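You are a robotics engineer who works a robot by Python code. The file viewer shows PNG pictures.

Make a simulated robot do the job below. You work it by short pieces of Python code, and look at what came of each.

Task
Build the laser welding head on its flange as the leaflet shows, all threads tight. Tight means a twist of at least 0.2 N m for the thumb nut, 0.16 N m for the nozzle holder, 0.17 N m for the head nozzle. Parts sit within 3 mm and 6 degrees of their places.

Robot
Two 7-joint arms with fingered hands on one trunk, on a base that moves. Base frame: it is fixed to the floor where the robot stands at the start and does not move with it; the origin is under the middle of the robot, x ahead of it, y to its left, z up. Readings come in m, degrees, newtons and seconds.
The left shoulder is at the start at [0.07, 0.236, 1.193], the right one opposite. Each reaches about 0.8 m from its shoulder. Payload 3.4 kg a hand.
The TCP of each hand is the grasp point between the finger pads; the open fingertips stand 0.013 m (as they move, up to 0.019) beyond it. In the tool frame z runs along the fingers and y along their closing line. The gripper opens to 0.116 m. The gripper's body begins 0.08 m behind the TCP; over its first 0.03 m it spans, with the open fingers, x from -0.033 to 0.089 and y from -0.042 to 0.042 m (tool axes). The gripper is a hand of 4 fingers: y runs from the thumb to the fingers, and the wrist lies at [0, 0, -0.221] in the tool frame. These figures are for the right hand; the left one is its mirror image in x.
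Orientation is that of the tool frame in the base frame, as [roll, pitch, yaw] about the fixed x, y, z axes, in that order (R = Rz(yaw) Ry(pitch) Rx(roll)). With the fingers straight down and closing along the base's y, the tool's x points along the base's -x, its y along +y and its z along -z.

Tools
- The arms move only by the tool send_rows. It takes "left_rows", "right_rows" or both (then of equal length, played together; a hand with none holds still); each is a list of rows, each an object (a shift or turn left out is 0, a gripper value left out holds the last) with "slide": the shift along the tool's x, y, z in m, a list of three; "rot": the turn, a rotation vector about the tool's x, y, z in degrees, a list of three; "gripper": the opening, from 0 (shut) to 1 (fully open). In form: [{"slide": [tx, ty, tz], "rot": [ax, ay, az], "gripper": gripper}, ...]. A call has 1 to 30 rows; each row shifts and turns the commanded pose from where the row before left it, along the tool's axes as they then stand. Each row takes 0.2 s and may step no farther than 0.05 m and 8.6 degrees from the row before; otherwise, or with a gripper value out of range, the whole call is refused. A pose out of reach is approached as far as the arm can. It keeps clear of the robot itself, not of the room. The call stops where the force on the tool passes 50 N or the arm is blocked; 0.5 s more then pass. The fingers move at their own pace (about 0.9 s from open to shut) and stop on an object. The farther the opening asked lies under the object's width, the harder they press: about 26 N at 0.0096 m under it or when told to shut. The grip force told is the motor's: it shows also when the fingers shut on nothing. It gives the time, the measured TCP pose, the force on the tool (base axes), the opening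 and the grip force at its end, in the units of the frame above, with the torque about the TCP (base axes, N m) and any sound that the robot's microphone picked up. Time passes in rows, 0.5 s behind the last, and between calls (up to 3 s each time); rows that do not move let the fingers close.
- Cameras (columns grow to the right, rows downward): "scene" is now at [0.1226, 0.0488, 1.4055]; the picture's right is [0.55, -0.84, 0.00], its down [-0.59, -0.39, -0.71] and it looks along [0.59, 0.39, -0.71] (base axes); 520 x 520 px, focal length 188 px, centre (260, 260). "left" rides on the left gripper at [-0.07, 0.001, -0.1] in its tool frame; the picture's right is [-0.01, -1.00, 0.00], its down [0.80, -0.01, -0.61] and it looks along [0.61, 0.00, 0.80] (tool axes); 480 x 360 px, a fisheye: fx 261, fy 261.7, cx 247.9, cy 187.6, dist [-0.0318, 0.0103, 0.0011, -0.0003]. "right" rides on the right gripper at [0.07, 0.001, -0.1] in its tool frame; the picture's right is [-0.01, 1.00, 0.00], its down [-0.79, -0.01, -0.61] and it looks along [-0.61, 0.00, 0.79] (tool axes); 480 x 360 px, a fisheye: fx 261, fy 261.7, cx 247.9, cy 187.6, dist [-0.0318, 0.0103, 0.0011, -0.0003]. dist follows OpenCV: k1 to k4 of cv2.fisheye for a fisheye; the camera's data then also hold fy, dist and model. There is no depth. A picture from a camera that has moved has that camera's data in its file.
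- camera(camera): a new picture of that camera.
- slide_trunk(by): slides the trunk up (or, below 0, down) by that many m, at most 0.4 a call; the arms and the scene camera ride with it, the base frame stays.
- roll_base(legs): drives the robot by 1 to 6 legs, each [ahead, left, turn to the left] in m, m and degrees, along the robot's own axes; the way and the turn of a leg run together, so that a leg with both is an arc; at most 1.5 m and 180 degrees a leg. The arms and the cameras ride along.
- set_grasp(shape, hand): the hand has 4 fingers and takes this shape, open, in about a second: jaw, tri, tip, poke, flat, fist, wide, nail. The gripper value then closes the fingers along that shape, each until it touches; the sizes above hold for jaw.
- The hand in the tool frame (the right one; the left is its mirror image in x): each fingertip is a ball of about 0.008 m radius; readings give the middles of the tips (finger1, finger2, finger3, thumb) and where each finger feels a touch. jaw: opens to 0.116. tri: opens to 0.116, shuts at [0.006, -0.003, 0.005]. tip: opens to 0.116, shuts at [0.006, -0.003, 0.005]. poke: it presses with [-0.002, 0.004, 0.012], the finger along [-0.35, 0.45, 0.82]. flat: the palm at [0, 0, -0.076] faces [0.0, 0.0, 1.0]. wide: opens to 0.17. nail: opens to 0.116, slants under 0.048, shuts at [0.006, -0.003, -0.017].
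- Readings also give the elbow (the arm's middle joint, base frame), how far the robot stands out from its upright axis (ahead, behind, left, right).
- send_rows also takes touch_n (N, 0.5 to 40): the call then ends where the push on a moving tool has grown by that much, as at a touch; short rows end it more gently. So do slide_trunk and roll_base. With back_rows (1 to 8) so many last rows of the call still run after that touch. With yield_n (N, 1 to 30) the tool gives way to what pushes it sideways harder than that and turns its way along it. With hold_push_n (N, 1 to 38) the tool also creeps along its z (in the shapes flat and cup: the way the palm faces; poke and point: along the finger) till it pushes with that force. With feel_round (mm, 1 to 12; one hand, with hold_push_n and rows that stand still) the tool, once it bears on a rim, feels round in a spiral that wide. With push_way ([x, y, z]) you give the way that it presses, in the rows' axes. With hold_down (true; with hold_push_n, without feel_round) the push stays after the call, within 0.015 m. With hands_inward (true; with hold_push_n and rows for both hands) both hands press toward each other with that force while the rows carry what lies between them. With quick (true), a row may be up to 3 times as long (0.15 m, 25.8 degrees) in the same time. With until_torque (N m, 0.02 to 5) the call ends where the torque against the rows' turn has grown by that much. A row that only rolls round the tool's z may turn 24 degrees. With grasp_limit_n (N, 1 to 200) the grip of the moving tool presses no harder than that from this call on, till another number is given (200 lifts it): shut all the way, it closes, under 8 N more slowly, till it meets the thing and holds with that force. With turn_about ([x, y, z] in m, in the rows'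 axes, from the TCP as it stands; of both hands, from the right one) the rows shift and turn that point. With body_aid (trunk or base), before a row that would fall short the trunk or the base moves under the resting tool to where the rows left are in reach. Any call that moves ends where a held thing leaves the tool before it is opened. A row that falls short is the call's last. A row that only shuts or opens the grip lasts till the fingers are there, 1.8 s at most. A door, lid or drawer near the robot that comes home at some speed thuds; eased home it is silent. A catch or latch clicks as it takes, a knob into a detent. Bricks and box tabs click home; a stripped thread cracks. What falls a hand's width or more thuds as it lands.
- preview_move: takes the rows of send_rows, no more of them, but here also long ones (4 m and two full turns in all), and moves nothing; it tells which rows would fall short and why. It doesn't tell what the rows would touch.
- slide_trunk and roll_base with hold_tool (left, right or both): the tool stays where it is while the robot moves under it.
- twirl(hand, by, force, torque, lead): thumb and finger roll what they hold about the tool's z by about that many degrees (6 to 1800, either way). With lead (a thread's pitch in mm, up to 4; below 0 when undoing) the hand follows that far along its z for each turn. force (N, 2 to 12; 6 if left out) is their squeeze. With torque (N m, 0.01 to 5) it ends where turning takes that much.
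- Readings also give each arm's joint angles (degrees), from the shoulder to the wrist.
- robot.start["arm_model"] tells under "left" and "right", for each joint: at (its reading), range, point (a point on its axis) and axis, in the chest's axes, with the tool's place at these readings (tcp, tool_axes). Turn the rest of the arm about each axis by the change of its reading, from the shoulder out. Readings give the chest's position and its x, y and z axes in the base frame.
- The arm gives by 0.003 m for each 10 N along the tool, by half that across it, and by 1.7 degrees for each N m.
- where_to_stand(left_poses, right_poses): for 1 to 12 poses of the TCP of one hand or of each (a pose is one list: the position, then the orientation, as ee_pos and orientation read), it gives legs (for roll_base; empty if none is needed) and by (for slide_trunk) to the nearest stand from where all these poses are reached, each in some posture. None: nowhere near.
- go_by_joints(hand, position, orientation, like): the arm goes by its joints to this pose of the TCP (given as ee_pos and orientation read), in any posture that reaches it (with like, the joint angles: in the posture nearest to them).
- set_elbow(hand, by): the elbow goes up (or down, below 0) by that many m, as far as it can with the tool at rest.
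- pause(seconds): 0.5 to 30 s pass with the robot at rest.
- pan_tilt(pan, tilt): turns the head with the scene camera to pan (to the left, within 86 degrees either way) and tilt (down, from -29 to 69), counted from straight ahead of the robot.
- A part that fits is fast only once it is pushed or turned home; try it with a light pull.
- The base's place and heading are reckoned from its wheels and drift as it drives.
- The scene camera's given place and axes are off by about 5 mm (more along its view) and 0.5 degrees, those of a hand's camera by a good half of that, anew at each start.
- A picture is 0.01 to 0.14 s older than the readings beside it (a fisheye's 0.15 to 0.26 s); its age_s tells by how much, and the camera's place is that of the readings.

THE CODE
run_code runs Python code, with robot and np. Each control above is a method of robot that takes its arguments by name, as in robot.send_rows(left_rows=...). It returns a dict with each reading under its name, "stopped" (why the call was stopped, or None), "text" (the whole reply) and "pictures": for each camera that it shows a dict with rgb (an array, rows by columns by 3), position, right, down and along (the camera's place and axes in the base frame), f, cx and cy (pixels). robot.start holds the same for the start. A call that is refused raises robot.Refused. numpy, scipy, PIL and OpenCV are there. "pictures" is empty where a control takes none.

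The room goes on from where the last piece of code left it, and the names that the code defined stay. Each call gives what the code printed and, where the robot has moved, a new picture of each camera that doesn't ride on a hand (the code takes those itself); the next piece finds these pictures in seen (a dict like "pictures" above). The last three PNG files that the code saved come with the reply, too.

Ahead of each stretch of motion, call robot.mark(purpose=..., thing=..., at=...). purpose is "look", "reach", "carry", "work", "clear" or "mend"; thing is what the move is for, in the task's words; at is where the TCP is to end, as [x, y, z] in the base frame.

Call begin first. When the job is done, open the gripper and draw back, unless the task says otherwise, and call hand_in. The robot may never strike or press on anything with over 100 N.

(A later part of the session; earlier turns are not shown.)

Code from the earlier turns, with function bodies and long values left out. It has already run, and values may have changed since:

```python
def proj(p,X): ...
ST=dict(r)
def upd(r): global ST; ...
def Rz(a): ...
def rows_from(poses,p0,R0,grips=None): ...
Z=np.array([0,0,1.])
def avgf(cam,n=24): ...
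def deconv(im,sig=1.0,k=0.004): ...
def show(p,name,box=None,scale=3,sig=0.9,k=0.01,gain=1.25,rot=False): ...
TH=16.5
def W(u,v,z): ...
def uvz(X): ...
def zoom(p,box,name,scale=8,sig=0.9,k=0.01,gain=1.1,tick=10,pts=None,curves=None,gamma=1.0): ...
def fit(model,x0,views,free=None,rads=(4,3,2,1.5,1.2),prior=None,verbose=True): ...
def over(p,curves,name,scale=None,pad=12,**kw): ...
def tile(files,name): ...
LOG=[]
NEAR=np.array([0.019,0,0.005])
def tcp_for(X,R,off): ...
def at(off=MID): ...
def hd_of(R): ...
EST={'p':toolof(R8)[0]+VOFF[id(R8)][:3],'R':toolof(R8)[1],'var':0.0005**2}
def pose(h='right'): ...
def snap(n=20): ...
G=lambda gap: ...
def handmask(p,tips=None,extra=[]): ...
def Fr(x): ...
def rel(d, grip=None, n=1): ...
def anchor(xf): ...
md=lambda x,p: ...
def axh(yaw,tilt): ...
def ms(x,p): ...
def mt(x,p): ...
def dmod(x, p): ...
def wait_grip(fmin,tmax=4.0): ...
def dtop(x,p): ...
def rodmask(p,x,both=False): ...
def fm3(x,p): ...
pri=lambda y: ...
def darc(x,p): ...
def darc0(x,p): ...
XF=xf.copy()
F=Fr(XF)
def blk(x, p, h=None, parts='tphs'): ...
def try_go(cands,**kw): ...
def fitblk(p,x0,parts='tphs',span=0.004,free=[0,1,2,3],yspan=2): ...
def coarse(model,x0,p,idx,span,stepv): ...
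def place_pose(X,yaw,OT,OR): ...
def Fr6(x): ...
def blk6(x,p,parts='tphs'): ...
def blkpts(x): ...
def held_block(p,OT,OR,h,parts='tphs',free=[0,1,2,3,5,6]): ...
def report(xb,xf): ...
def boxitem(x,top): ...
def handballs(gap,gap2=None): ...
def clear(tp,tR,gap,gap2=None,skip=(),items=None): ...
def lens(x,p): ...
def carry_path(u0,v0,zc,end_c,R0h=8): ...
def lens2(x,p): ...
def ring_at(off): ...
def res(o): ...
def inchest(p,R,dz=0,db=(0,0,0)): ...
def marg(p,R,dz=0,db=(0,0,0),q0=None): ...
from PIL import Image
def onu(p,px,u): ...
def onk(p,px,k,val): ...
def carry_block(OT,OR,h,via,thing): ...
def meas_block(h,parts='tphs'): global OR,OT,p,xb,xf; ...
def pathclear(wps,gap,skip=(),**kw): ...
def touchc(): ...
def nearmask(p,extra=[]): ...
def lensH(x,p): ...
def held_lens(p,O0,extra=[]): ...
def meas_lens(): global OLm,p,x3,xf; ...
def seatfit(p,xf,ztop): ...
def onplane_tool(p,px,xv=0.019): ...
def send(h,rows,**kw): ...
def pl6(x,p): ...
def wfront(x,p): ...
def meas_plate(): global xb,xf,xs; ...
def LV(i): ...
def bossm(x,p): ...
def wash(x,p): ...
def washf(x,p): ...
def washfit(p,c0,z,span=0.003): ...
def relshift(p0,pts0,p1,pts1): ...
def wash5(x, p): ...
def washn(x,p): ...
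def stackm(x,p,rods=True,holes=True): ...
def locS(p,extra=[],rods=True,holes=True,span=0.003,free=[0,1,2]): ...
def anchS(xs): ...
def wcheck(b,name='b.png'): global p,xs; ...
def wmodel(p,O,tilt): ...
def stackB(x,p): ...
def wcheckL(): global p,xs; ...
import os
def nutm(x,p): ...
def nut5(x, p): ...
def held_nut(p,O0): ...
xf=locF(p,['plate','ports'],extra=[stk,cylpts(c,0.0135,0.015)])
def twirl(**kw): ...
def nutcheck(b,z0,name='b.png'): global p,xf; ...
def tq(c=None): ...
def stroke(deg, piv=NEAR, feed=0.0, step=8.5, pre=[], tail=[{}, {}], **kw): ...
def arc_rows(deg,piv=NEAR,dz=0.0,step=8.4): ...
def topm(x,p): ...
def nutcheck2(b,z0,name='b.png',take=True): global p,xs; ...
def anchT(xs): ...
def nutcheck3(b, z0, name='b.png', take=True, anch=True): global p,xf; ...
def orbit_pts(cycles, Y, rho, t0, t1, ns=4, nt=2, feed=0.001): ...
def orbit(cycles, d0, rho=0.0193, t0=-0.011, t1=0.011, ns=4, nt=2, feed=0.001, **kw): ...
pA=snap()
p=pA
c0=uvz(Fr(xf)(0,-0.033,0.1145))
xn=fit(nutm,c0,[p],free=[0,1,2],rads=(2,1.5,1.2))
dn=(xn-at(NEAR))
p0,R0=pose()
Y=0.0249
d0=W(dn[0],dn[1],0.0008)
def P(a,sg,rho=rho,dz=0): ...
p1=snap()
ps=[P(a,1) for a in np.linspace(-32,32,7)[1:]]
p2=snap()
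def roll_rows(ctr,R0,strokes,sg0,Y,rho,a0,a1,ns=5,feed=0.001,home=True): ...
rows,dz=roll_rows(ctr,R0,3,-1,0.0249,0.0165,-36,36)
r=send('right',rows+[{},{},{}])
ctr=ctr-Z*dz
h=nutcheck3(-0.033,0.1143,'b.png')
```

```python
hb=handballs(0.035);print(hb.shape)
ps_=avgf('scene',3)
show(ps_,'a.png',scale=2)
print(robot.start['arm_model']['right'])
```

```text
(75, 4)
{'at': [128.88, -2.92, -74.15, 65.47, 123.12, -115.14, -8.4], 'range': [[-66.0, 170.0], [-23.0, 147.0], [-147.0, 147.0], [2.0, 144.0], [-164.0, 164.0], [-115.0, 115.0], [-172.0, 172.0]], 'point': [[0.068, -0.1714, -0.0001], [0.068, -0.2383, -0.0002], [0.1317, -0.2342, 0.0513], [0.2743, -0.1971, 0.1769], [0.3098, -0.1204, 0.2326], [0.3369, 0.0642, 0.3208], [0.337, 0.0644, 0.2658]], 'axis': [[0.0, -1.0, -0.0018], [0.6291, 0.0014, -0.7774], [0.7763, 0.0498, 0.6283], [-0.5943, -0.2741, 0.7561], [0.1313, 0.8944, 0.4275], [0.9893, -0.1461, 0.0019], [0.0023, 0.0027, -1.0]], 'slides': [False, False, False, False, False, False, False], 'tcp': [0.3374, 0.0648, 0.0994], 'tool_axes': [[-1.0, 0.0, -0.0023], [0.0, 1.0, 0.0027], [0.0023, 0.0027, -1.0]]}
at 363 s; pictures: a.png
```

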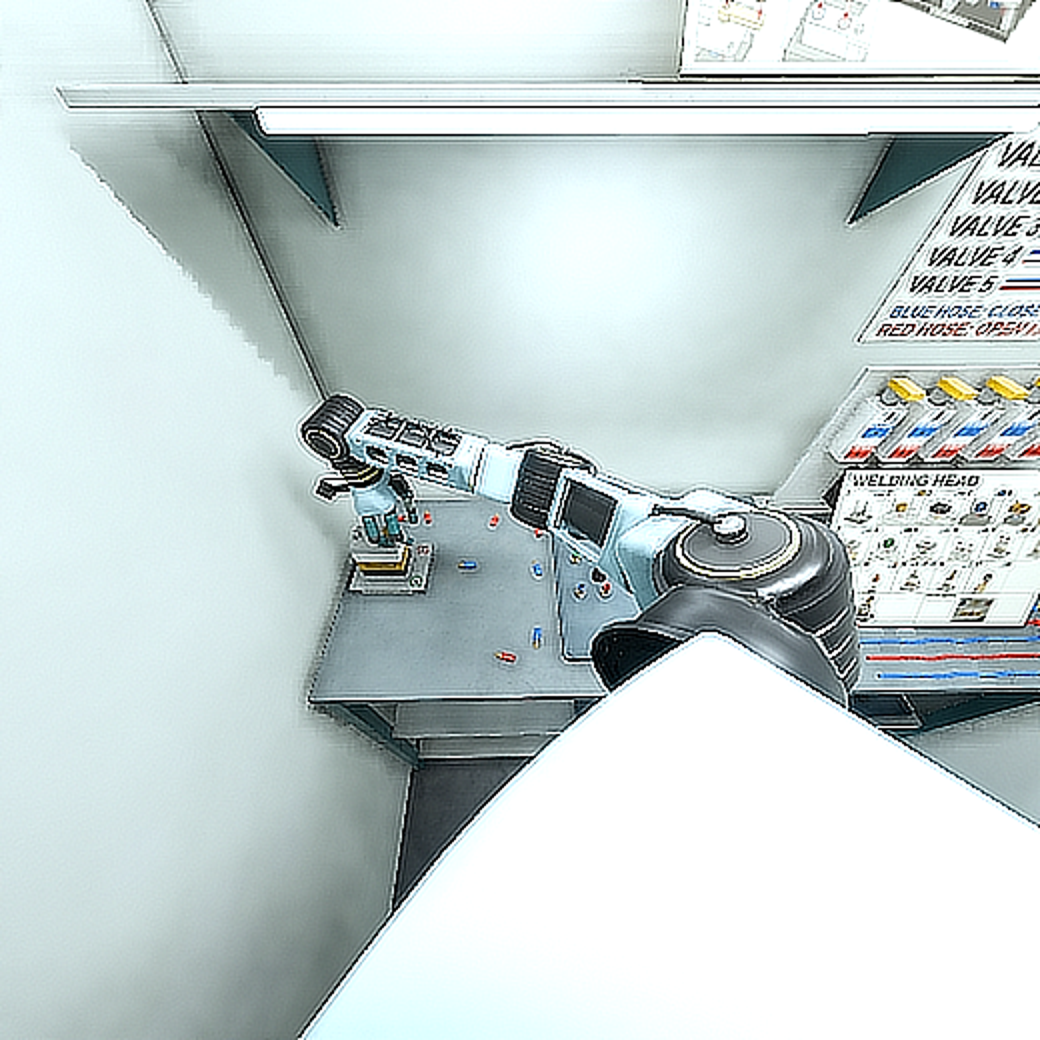

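```python
anchor(xf)
p0,R0=pose()
T1=np.array([0.019,0.0243,0.005])
nc=F(0,-0.033,0.1145)
Uv=W(1,0,0)-W(0,0,0);Vv=W(0,1,0)-W(0,0,0)
tgt=tcp_for(nc+Uv*0.009+Z*(0.0077+0.002),R0,T1)
print(uvz(p0),uvz(tgt))
robot.mark(purpose='reach',thing='right thumb nut',at=tgt.tolist())
d=tgt-p0;dz=d[2]
rows=rel(Z*(dz*0.8))+rel(np.array([d[0]*0.4,d[1]*0.4,dz*0.2]))+rel(np.array([d[0]*0.6,d[1]*0.6,0]))+[{}]
r=send('right',rows)
r=send('right',rel(-Z*0.006,n=6),touch_n=3.0)
print(r['stopped'],r['right_force'],np.array(r['right_fingertips'])*1e3,r.get('right_touch'))
print((at(T1)-uvz(nc))*1e3)
p=snap();show(p,'a.png',box=(140,40,360,240),scale=4)
```

```text
anchor shift mm [-1.22  0.24  0.81]
[0.67200031 0.52391826 1.0072355 ] [0.65793211 0.5252555  1.02299708]
t=364.4 stop=None F=[-0.2, 0.9, -0.1] T=[0.02, 0.02, 0.01] gap=0.0333 gf=0.0 J=[55.7, 28.5, -47.6, 72.1, 51.7, -109.1, 78.4] elb=[0.58 0.26 1.2 ]
   n 4 tcp [0.658  0.5253 1.023 ] inn [ 1.   0.1 -0.4] hd [-89.96   8.57   0.17] tips [[18.5, 24.7, 3.5], [-18.6, 23.9, 5.0], [-18.6, -24.3, 5.2], [20.0, -25.0, 4.9]]
t=365.7 stop=stopped in row 4 (right hand): the force on the tool changed by as much as was asked; the commanded pose now lies on the row's line, as far along as the tool got F=[-0.7, 0.7, 1.8] T=[0.08, -0.03, 0.0] gap=0.0329 gf=0.0 J=[55.6, 28.5, -47.5, 72.3, 51.7, -109.2, 78.5] elb=[0.58 0.27 1.2 ]
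   n 6 tcp [0.6588 0.5254 1.0229] inn [0.8 0.2 5.9] hd [-89.97   8.47   0.26] tips [[19.1, 26.0, 5.4], [-18.6, 23.9, 5.0], [-18.6, -24.3, 5.2], [20.0, -25.0, 4.9]]
   right_touch : [[0.0216, 0.0273, 0.0143], None, None, None]
   stopped in row 4 (right hand) : the force on the tool changed by as much as was asked; the commanded pose now lies on the row's line, as far along as the tool got
stopped in row 4 (right hand): the force on the tool changed by as much as was asked; the commanded pose now lies on the row's line, as far along as the tool got [-0.7, 0.7, 1.8] [[ 19.1  26.    5.4]
 [-18.6  23.9   5. ]
 [-18.6 -24.3   5.2]
 [ 20.  -25.    4.9]] [[0.0216, 0.0273, 0.0143], None, None, None]
[9.85454039 0.20930362 9.67874534]
at 366 s; pictures: scene, a.png
```

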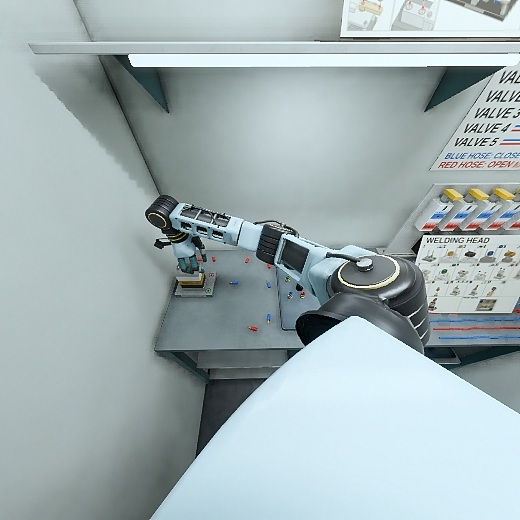

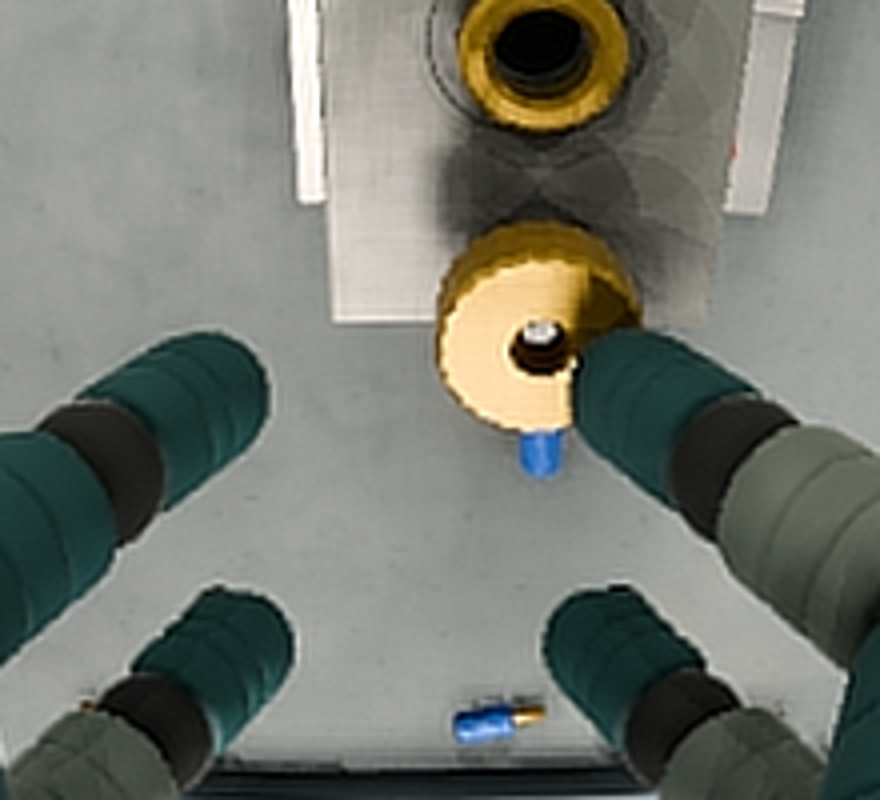

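```python
p['mask']=handmask(p)
x=coarse(nutm,uvz(nc),p,[0,1],[0.002,0.002],[0.0003]*2);x=fit(nutm,x,[p],free=[0,1,2],rads=(1.5,1.2,1.2),prior=lambda y:np.array([(y[2]-uvz(nc)[2])*1500]))
print('nut fit rel',(x-uvz(nc))*1e3,'tip rel nut',(at(T1)-x)*1e3)
over(p,nutm(x,p),'b.png',pad=20)
def crank(c,deg,rho,dz=0.0,feed=0.001,step=24,T=T1,blend=60,tail=[{},{}],**kw):
    # fingertip T goes clockwise round the vertical through c (uvz), orientation kept
    t=at(T);r0=np.hypot(*(t-c)[:2]);a0=np.degrees(np.arctan2(t[1]-c[1],t[0]-c[0]));n=int(np.ceil(deg/step))
    last=t;rows=[]
    if dz:
        rows+=rel(Z*dz);last=t+np.array([0,0,dz])
    for k in range(1,n+1):
        d=deg*k/n;f=min(1,d/blend);rr=r0*(1-f)+rho*f;a=np.radians(a0-d)
        q=np.array([c[0]+rr*np.cos(a),c[1]+rr*np.sin(a),t[2]+dz-feed*d/360])
        rows+=rel(W(*q)-W(*last));last=q
    r=send('right',rows+list(tail),**kw)
    Fo=uvz(np.array(r.get('right_mean force',r['right_force'])));t=at(T);e=(t-c)[:2]/np.hypot(*(t-c)[:2])
    print('F radial,drag,up',round(Fo[:2]@e,2),round(Fo[:2]@np.array([-e[1],e[0]]),2),round(Fo[2],2),'tip',((t-c)*1e3).round(1))
    return r
cN=x.copy()
```

```text
med|res| 0.22 n 49 / 77
nut fit rel [ 1.08585684  0.27002356 -0.20382454] tip rel nut [ 8.76868356 -0.06071994  9.88256988]
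at 366 s; pictures: b.png
```

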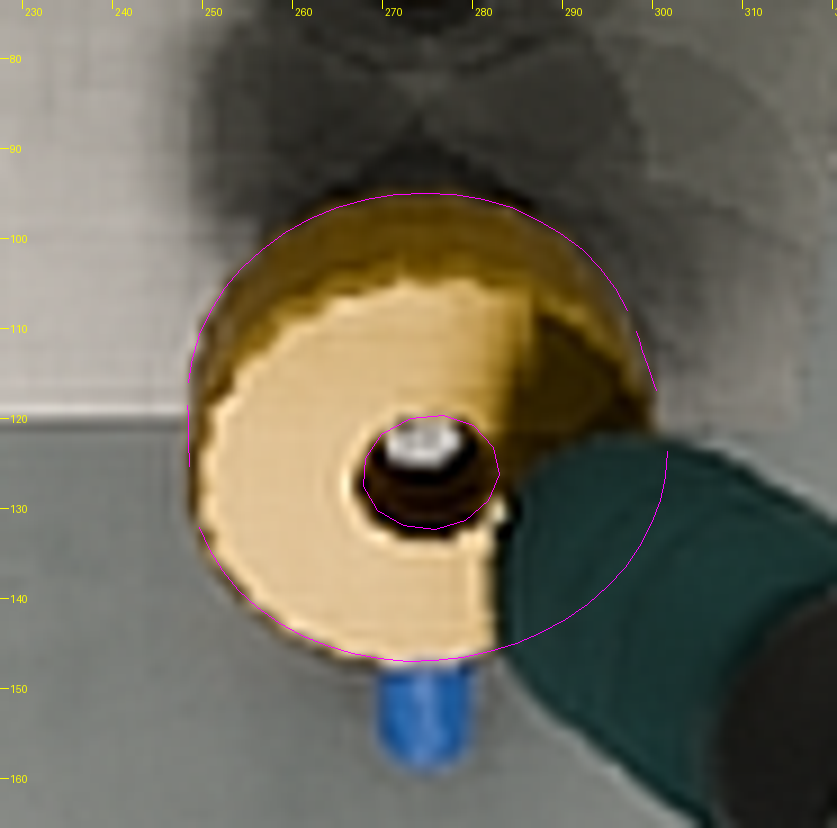

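```python
cN=x.copy();cN[0]-=0.0005
T1=np.array([0.019,0.0250,0.005])
robot.mark(purpose='work',thing='right thumb nut',at=EST['p'].tolist())
r=crank(cN,720,0.0093,dz=-0.0018,step=27,T=T1)
p=snap();show(p,'a.png',box=(220,80,330,170),scale=8)
```

```text
t=372.4 stop=None F=[3.6, 1.0, 4.1] T=[0.12, -0.13, -0.07] gap=0.0336 gf=0.1 J=[56.5, 29.5, -50.2, 72.3, 53.7, -107.7, 79.6] elb=[0.58 0.27 1.21]
   n 30 tcp [0.6582 0.5255 1.0194] inn [0.2 0.2 0.5] hd [-90.02   8.43   0.28] tips [[19.3, 26.6, 4.5], [-18.6, 23.9, 5.0], [-18.6, -24.3, 5.2], [20.0, -25.0, 4.9]]
   left_mean force : [-0.01, -0.02, -0.06]
   right_mean force : [1.8, 0.37, 1.48]
   right_touch : [[0.0198, 0.027, 0.0118], None, None, None]
F radial,drag,up 1.83 -0.16 1.48 tip [9.4 0.  6.4]
at 372 s; pictures: scene, a.png
```

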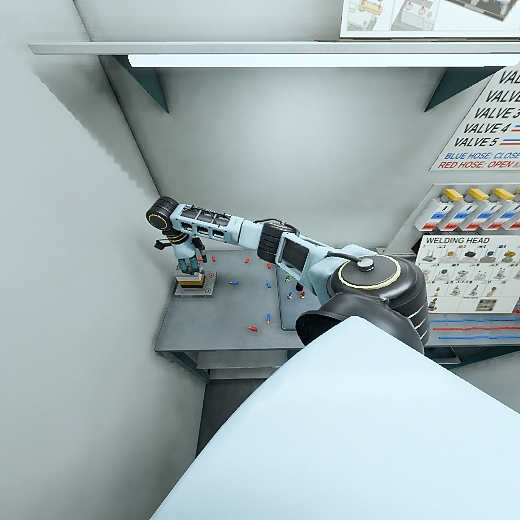

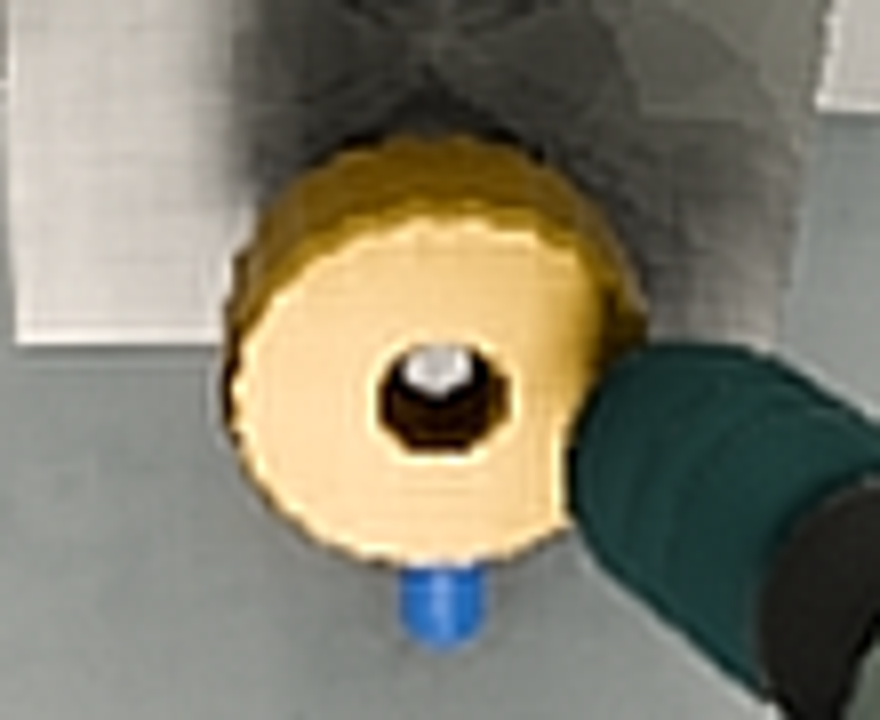

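```python
p0,R0=pose()
cW=W(cN[0],cN[1],XF[2]+0.1102)
n0=p0+R0@NEAR
hd0=hd_of(R0)[0];print(hd0)
tot=153-hd0;n=15
ps=[]
ps.append((p0+Z*0.006+Uv*0.001,R0))
for k in range(1,n+1):
    f=k/n;Rk=Rz(tot*f)@R0
    s=min(1,k/5);c=(n0+Z*0.006)*(1-s)+(cW+Z*0.0165)*s
    if k>10: c=cW+Z*0.0165*(n-k)/5
    ps.append((c-Rk@NEAR,Rk))
rows=rows_from(ps,p0,R0,[None]+[G(0.035)]+[None]*(n-1))
print(min([clear(a,b,0.035)[0] for a,b in ps],key=lambda t:t[1]))
print(robot.preview_move(right_rows=rows)['text'][:200])
print([np.round(np.linalg.norm(r_['rot']),1) for r_ in rows])
```

```text
-90.0215144914148
('wallL', np.float64(36.6))
every row is in reach
right fingertips at the last pose, as now bent (base frame): [[0.488, 0.687, 1.001], [0.451, 0.696, 1.005], [0.459, 0.743, 1.005], [0.497, 0.737, 1.0]]
[np.float64(0.0), np.float64(16.2), np.float64(16.2), np.float64(16.2), np.float64(16.2), np.float64(16.2), np.float64(16.2), np.float64(16.2), np.float64(16.2), np.float64(16.2), np.float64(16.2), np.float64(16.2), np.float64(16.2), np.float64(16.2), np.float64(16.2), np.float64(16.2)]
at 372 s; pictures: scene
```

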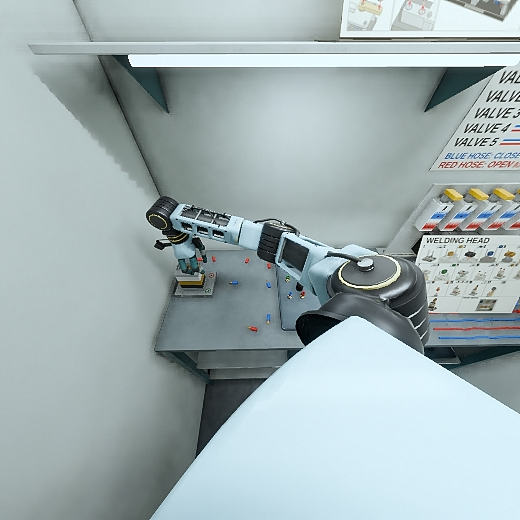

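```python
robot.mark(purpose='reach',thing='right thumb nut',at=ps[-1][0].tolist())
r=send('right',rows+[{},{}],quick=True)
h=nutcheck3(-0.033,0.1143,'b.png');show(p,'a.png',scale=2)
```

```text
t=376.3 stop=None F=[-0.6, -0.1, -0.1] T=[-0.01, 0.01, 0.0] gap=0.0346 gf=0.1 J=[66.6, 37.6, -69.4, 69.4, 79.1, -86.8, -164.5] elb=[0.6  0.25 1.25]
   n 18 tcp [0.6578 0.5518 1.009 ] inn [ 0.1 -0.  -0.1] hd [153.11   8.65   0.43] tips [[19.6, 26.2, 5.1], [-18.8, 25.8, 4.8], [-18.4, -25.3, 5.5], [20.0, -25.0, 4.9]]
   left_mean force : [-0.21, 0.09, 0.03]
   right_mean force : [-0.34, 0.26, 0.46]
  med|res| 0.16 n 143 / 212
  med|res| 0.19 n 72 / 77
flange [0.2  0.41 0.34 0.  ] nut top [-4.0000e-02  2.7000e-01  1.1309e+02] NEAR [  0.42  -0.11 109.76]
at 376 s; pictures: scene, b.png, a.png
```

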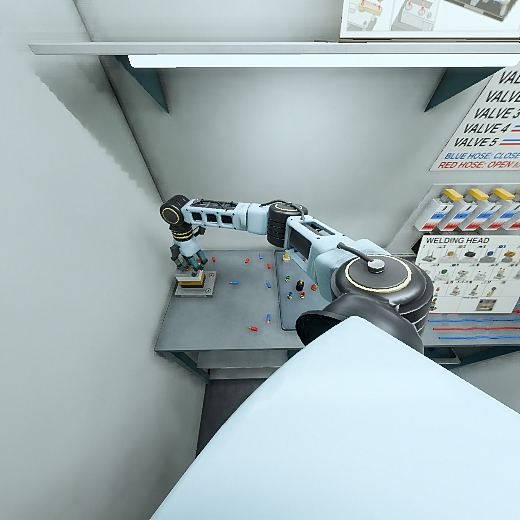

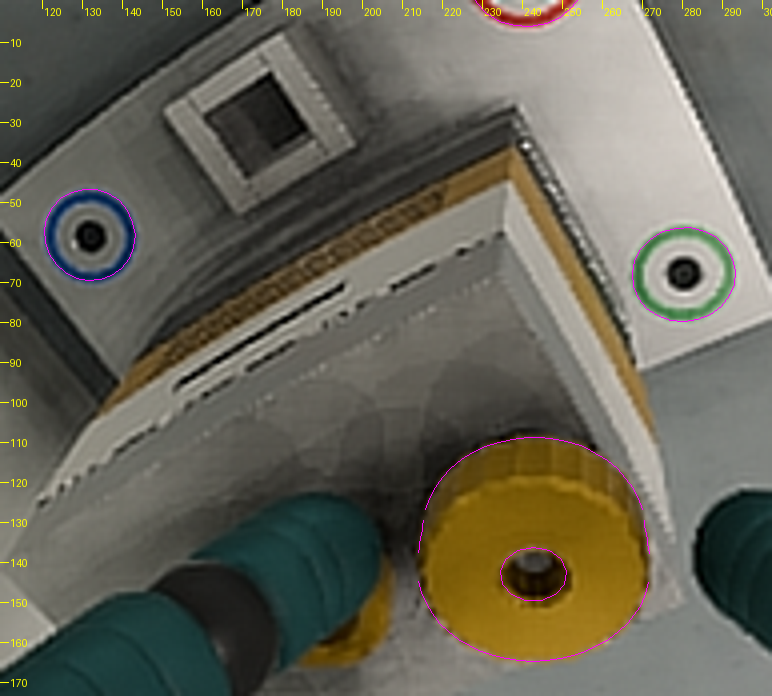

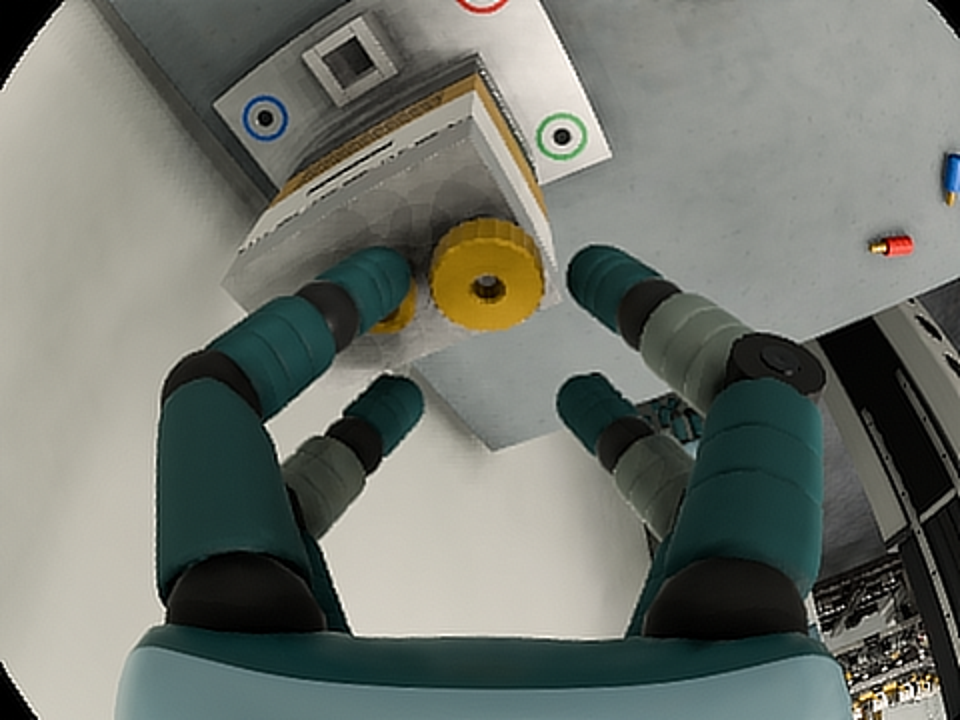

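```python
print(len(LOG))
pn=p
def hole(pv,b,z0,name,s=14):
    c=proj(pv,F(0,b,z0)[None])[0] if True else None
    bx=(int(c[0])-14,int(c[1])-14,int(c[0])+14,int(c[1])+14)
    d=np.clip(deconv(pv['f32'],0.9,0.01)*1.3,0,255).astype(np.uint8)
    return Image.fromarray(d).crop(bx).resize((28*s,28*s),Image.BICUBIC)
ims=[]
for i in range(len(LOG)-12,len(LOG)):
    pv=LV(i);print(i,np.round(uvz(pv['position'])-uvz(F(0,-0.033,0.114)),4))
    ims.append(hole(pv,-0.033,0.114,None,s=10))
S=Image.new('RGB',(280*4,280*3))
for k,im in enumerate(ims):S.paste(im,(280*(k%4),280*(k//4)))
S.save('a.png')
```

```text
119
107 [ 0.0592 -0.0327  0.094 ]
108 [0.0627 0.0247 0.0921]
109 [0.0015 0.0677 0.0921]
110 [0.002  0.068  0.0909]
111 [0.002  0.068  0.0909]
112 [-0.0076  0.0756  0.0917]
113 [-0.007   0.0571  0.0913]
114 [0.0017 0.0667 0.0905]
115 [0.0017 0.0667 0.0905]
116 [-0.013   0.0683  0.1072]
117 [-0.0135  0.0683  0.1037]
118 [ 0.0611 -0.0317  0.093 ]
at 376 s; pictures: a.png
```

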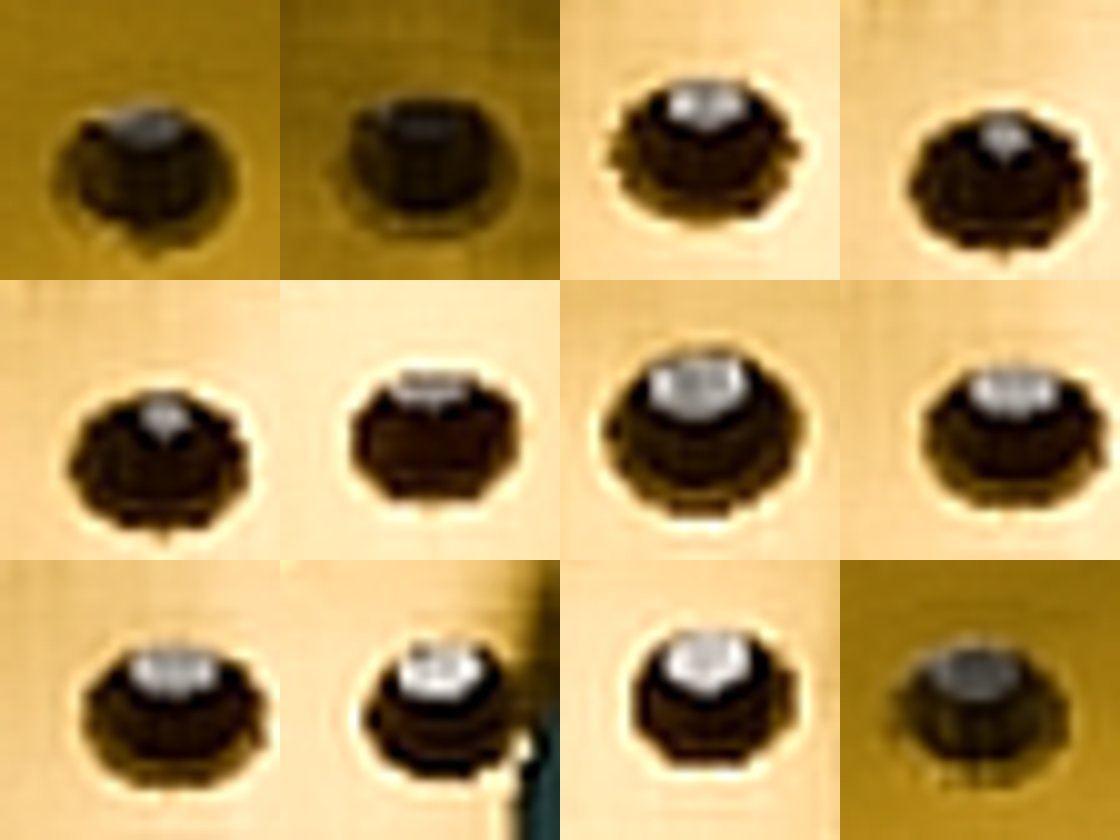

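```python
anchor(xf)
def trimto(b,z,du=0,dv=0):
    d=F(du,b+dv,z)-(EST['p']+EST['R']@NEAR);print('trim',(uvz(d)*1e3).round(2));return d
robot.mark(purpose='work',thing='right thumb nut',at=EST['p'].tolist())
d=trimto(-0.033,0.1098)
r=send('right',rel(d,grip=0.0)+[{},{}],grasp_limit_n=10)
wait_grip(8.5,2)
r=stroke(310,feed=0.001,step=12,until_torque=0.15,quick=True)
p=snap();show(p,'a.png',box=(170,70,330,200),scale=5)
```

```text
anchor shift mm [-0.2  -0.41 -0.34]
trim [-0.42  0.11  0.04]
t=378.0 stop=None F=[-0.5, 0.8, -0.2] T=[0.0, 0.01, 0.02] gap=0.0127 gf=10.0 J=[66.5, 37.6, -69.4, 69.7, 79.1, -86.7, -164.2] elb=[0.6  0.25 1.25]
   n 3 tcp [0.6572 0.5515 1.0085] inn [ 0.5  0.2 -1.8] hd [153.06   8.64   0.43] tips [[18.8, 18.7, 4.8], [-19.3, 5.9, 5.2], [-18.5, -6.9, 5.0], [19.1, -19.2, 4.5]]
   left_mean force : [-0.03, 0.07, 0.16]
   right_mean force : [-0.01, 0.19, 0.43]
   right_touch : [[0.0176, 0.0123, 0.0045], None, None, [0.0195, -0.013, 0.0047]]
  grip 10.0 gap 0.0127 t 0.0 tips [[18.8, 18.7, 4.8], [-19.3, 5.9, 5.2], [-18.5, -6.9, 5.0], [19.1, -19.2, 4.5]] touch [[0.0176, 0.0123, 0.0045], None, None, [0.0195, -0.013, 0.0047]] F [-0.5, 0.8, -0.2]
t=383.8 turned 309.9 stop=None [] F=[-0.3  0.8 -0. ] T=[-0.04, 0.04, 0.01] Tnut=-0.005 gf=10.0 J=[51.9, 24.7, -37.6, 66.2, 50.4, -107.6, 138.8] inn=[ 0.9  0.8 -1. ]
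   tips [[18.6, 18.7, 5.0], [-18.9, 5.2, 4.2], [-19.4, -4.7, 4.0], [19.3, -16.8, 4.1]] touch [[0.0185, 0.0135, 0.0055], None, None, [0.0189, -0.013, 0.0041]] {}
at 384 s; pictures: scene, a.png
```

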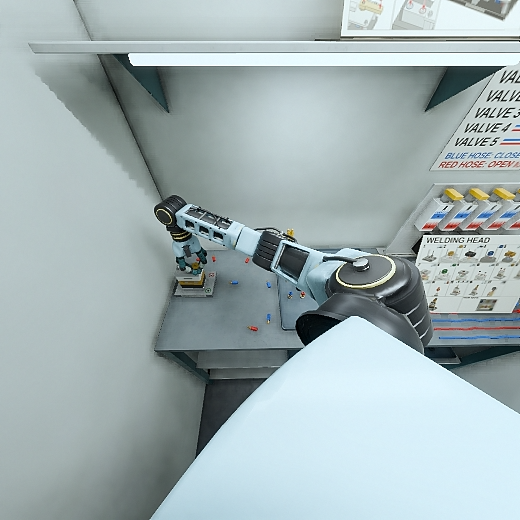

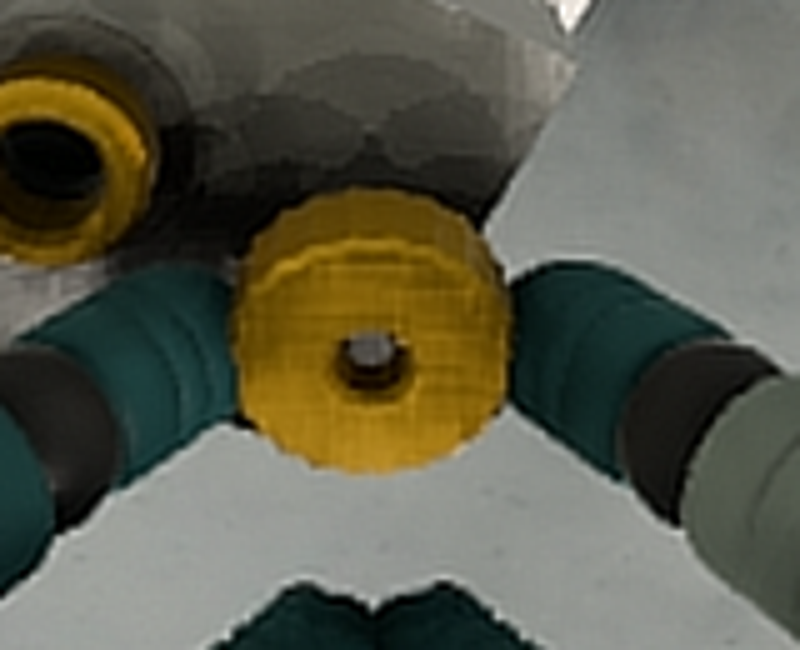

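```python
def back(deg,b,z,lift=0.003,gap=0.034,step=17,close=True,lim=10):
    # open, swing back (anticlockwise) about the rod, come down to height z and shut
    p0,R0=pose();n0=p0+R0@NEAR;cW=F(0,b,z);n=int(np.ceil(deg/step))
    ps=[(p0,R0),(p0+Z*lift*0.5,R0)]
    for k in range(1,n+1):
        Rk=Rz(deg*k/n)@R0;s=k/n;c=n0*(1-s)+cW*s+Z*lift*min(1,(n-k)/2)
        ps.append((c-Rk@NEAR,Rk))
    rows=rows_from(ps,p0,R0,[G(gap)]+[None]*(n+1))
    if close: rows+=[{},{'gripper':0.0},{},{}]
    else: rows+=[{},{}]
    return send('right',rows,quick=True,grasp_limit_n=lim)
robot.mark(purpose='work',thing='right thumb nut',at=EST['p'].tolist())
r=back(310,-0.033,0.1095)
h=nutcheck3(-0.033,0.1133,'b.png')
```

```text
t=390.5 stop=None F=[-1.3, -1.5, -0.1] T=[-0.01, -0.01, -0.04] gap=0.0158 gf=9.8 J=[67.0, 37.5, -69.7, 69.5, 79.5, -87.0, -164.2] elb=[0.6  0.24 1.24]
   n 25 tcp [0.6571 0.5518 1.0083] inn [-0.1  1.1 -0.2] hd [153.09   8.61   0.49] tips [[18.7, 19.0, 5.2], [-19.6, 6.7, 4.8], [-19.3, -7.3, 4.7], [19.0, -21.0, 4.0]]
   left_mean force : [-0.16, -0.08, -0.21]
   right_mean force : [-0.12, -0.16, 0.2]
   right_touch : [[0.0188, 0.0122, 0.0055], None, None, None]
  med|res| 0.16 n 141 / 212
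  med|res| 0.25 n 60 / 77
flange [ 0.95  0.14 -0.58  0.  ] nut top [-5.2000e-01  1.0000e-02  1.1255e+02] NEAR [ -0.98   0.15 110.04]
at 391 s; pictures: scene, b.png
```

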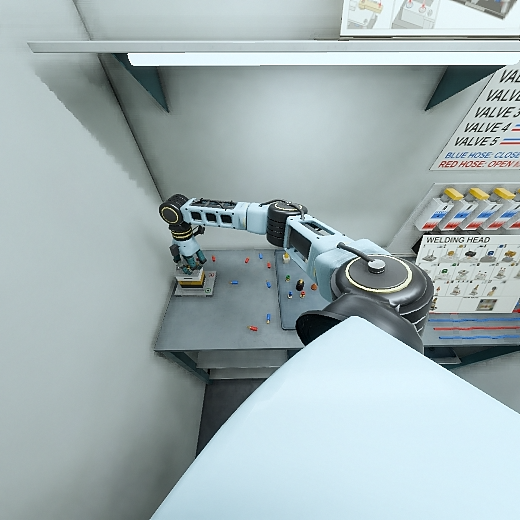

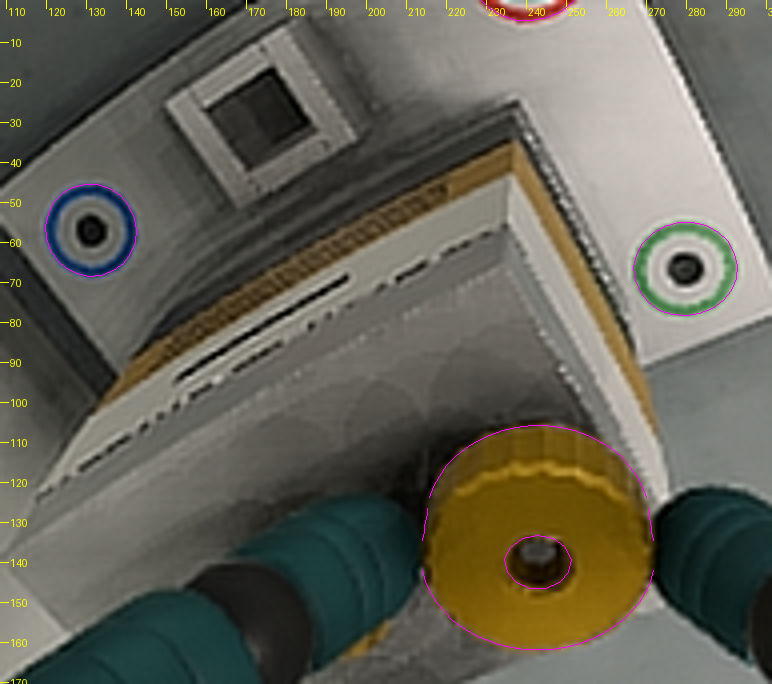

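```python
anchor(xf)
d=trimto(-0.033,0.1094)*0.8
pre=rel(d);EST['p']=EST['p']+d
r=stroke(310,feed=0.001,step=12,pre=pre,until_torque=0.15,quick=True)
p=snap();show(p,'a.png',box=(170,70,330,200),scale=5)
```

```text
anchor shift mm [-0.95 -0.14  0.58]
trim [ 0.98 -0.15 -0.64]
t=396.6 turned 310.0 stop=None [] F=[-0.2 -2.4 -0.1] T=[0.03, 0.01, 0.05] Tnut=0.089 gf=10.2 J=[52.6, 25.4, -39.0, 65.7, 51.9, -106.9, 139.0] inn=[ 1.5  0.7 -0.1]
   tips [[19.0, 17.2, 5.0], [-18.9, 5.3, 4.0], [-19.1, -5.9, 3.4], [17.8, -18.4, 4.0]] touch [[0.0176, 0.0121, 0.0048], None, None, [0.0185, -0.0136, 0.0044]] {}
at 397 s; pictures: scene, a.png
```

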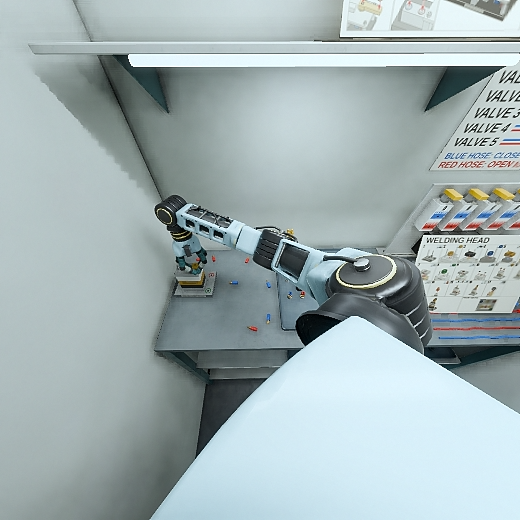

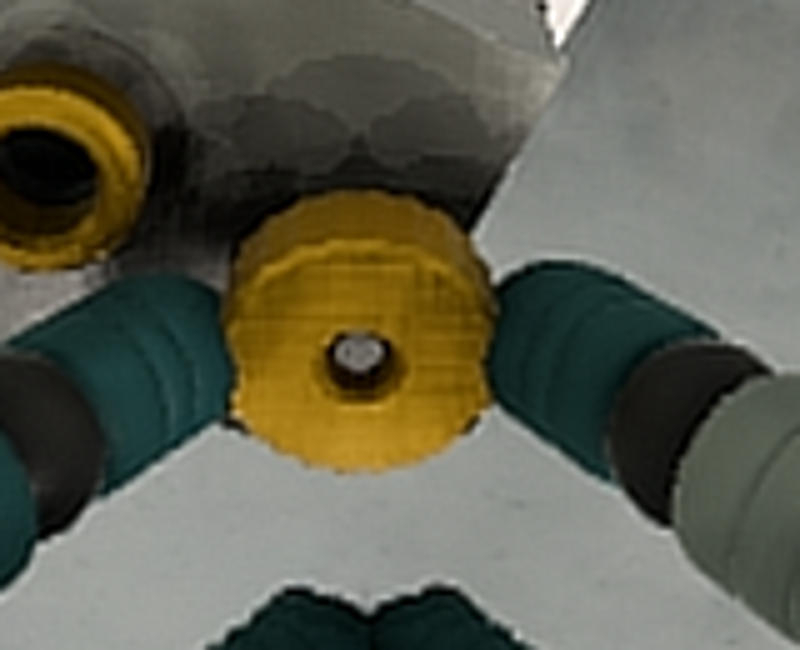

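```python
for i in range(2):
    upd(robot.pause(seconds=0.5));print(ST['right_wrist_torque'],ST['right_force'],ST.get('right_mean force'),round(tq(),3))
h=nutcheck3(-0.033,0.1123,'b.png')
ims=[hole(LV(i),-0.033,0.112,None,s=10) for i in range(len(LOG)-5,len(LOG))]
S=Image.new('RGB',(280*5,280))
for k,im in enumerate(ims):S.paste(im,(280*k,0))
S.save('a.png')
```

```text
[-0.05, -0.03, 0.12] [0.8, -1.3, -0.3] [1.19, -1.11, -0.39] 0.149
[-0.02, -0.03, 0.11] [1.4, -1.3, -0.6] [0.54, -1.62, 0.37] 0.139
  med|res| 0.11 n 50 / 212
  med|res| 0.21 n 49 / 77
flange [-0.31  0.31 -0.88  0.  ] nut top [ -0.3    0.34 112.27] NEAR [  0.11  -0.28 109.54]
at 398 s; pictures: scene, b.png, a.png
```

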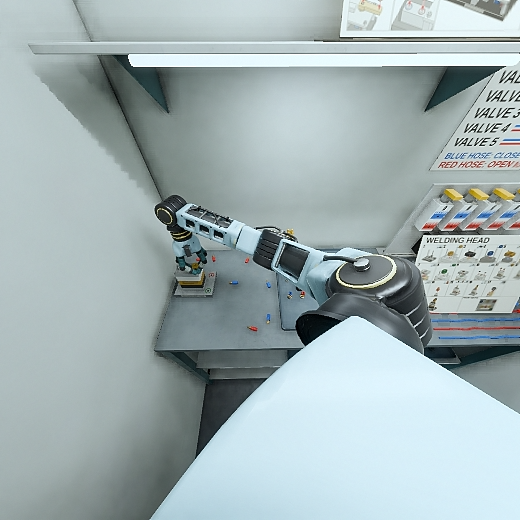

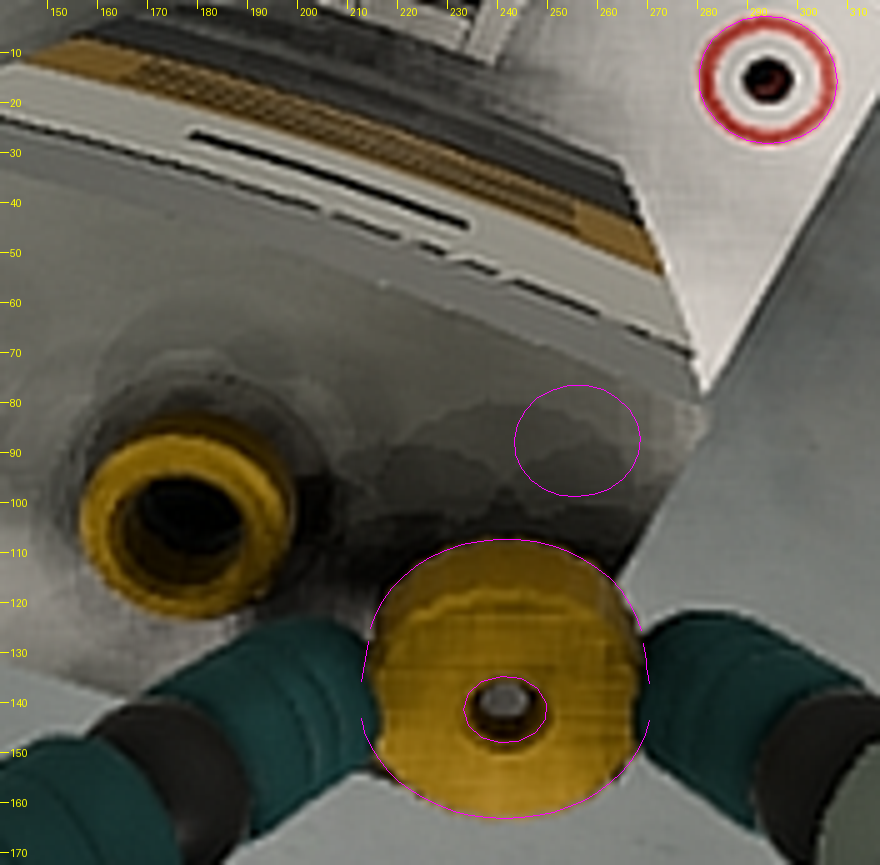

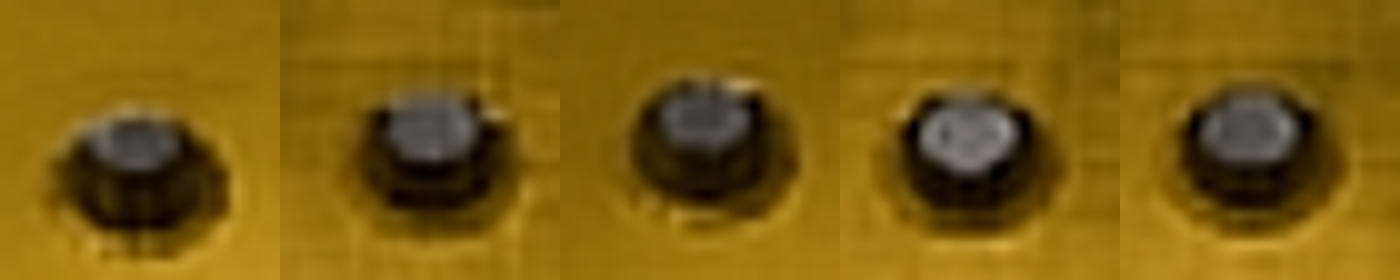

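```python
anchor(xf)
robot.mark(purpose='work',thing='right thumb nut',at=EST['p'].tolist())
r=back(100,-0.033,0.1072,lift=0.002,lim=20)
wait_grip(18,2)
h=nutcheck3(-0.033,0.1123,'b.png')
print(round(tq(),3))
```

```text
anchor shift mm [ 0.31 -0.31  0.88]
t=401.7 stop=None F=[-0.7, 0.9, -0.2] T=[-0.03, -0.04, 0.03] gap=0.0144 gf=20.2 J=[58.9, 31.7, -56.5, 70.4, 53.9, -100.4, 46.2] elb=[0.59 0.26 1.21]
   n 12 tcp [0.6831 0.5282 1.006 ] inn [ 0.4  0.4 -1.2] hd [-57.12   8.28   0.45] tips [[18.9, 17.8, 4.0], [-19.0, 6.4, 3.6], [-18.9, -5.9, 3.5], [17.6, -19.6, 3.8]]
   left_mean force : [0.1, 0.09, 0.16]
   right_mean force : [-0.01, 0.19, 0.21]
   right_touch : [[0.0192, 0.0118, 0.0039], None, None, [0.0176, -0.0124, 0.005]]
  grip 20.2 gap 0.0144 t 0.0 tips [[18.9, 17.8, 4.0], [-19.0, 6.4, 3.6], [-18.9, -5.9, 3.5], [17.6, -19.6, 3.8]] touch [[0.0192, 0.0118, 0.0039], None, None, [0.0176, -0.0124, 0.005]] F [-0.7, 0.9, -0.2]
  med|res| 0.1 n 26 / 212
  med|res| 0.17 n 47 / 77
flange [-0.64  0.17  0.27  0.  ] nut top [-3.000e-02 -2.000e-02  1.118e+02] NEAR [ 7.0000e-01 -7.0000e-02  1.0694e+02]
0.032
at 402 s; pictures: scene, b.png
```

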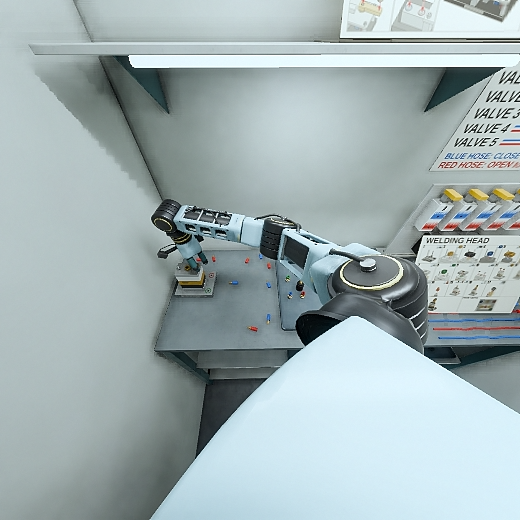

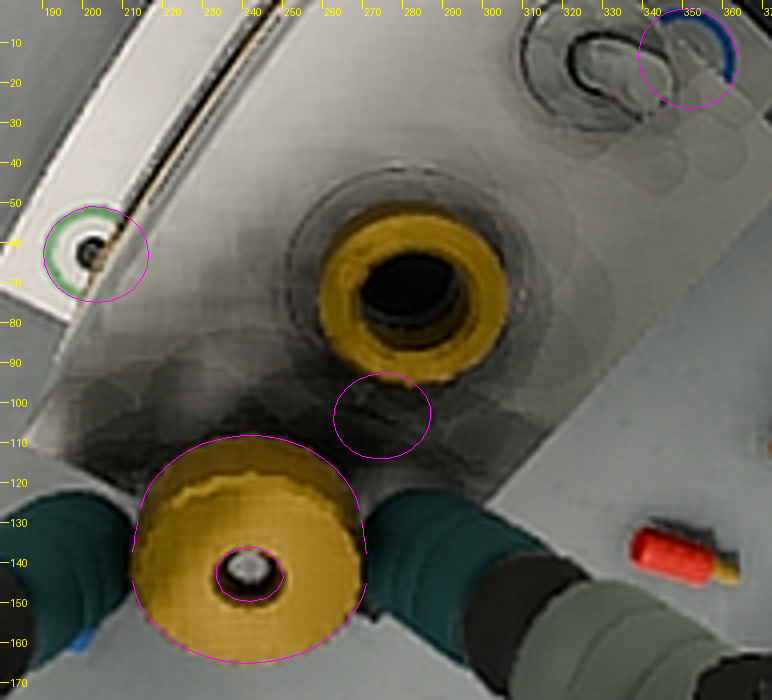

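```python
def tqs(n=2):
    o=[tq()]
    for i in range(n):
        upd(robot.pause(seconds=0.5));o.append(tq())
    print('Tnut',np.round(o,3),'mean',round(np.mean(o),3));return np.mean(o)
r=stroke(60,feed=0.001,step=3,until_torque=0.24,tail=[])
p=snap();show(p,'a.png',box=(170,70,330,200),scale=5)
tqs(1)
```

```text
t=408.8 turned 59.4 stop=None [] F=[ 0.2 -1.5 -0.9] T=[0.01, 0.01, 0.2] Tnut=0.215 gf=20.0 J=[55.5, 27.4, -46.9, 66.2, 52.8, -105.9, 101.3] inn=[ 2.2  0.9 -1.7]
   tips [[19.1, 17.1, 4.1], [-19.4, 5.0, 3.0], [-19.0, -4.9, 2.2], [18.1, -18.4, 3.6]] touch [[0.0182, 0.0116, 0.0037], None, None, [0.0192, -0.0134, 0.0041]] {}
Tnut [0.215 0.164] mean 0.189
at 409 s; pictures: scene, a.png
```

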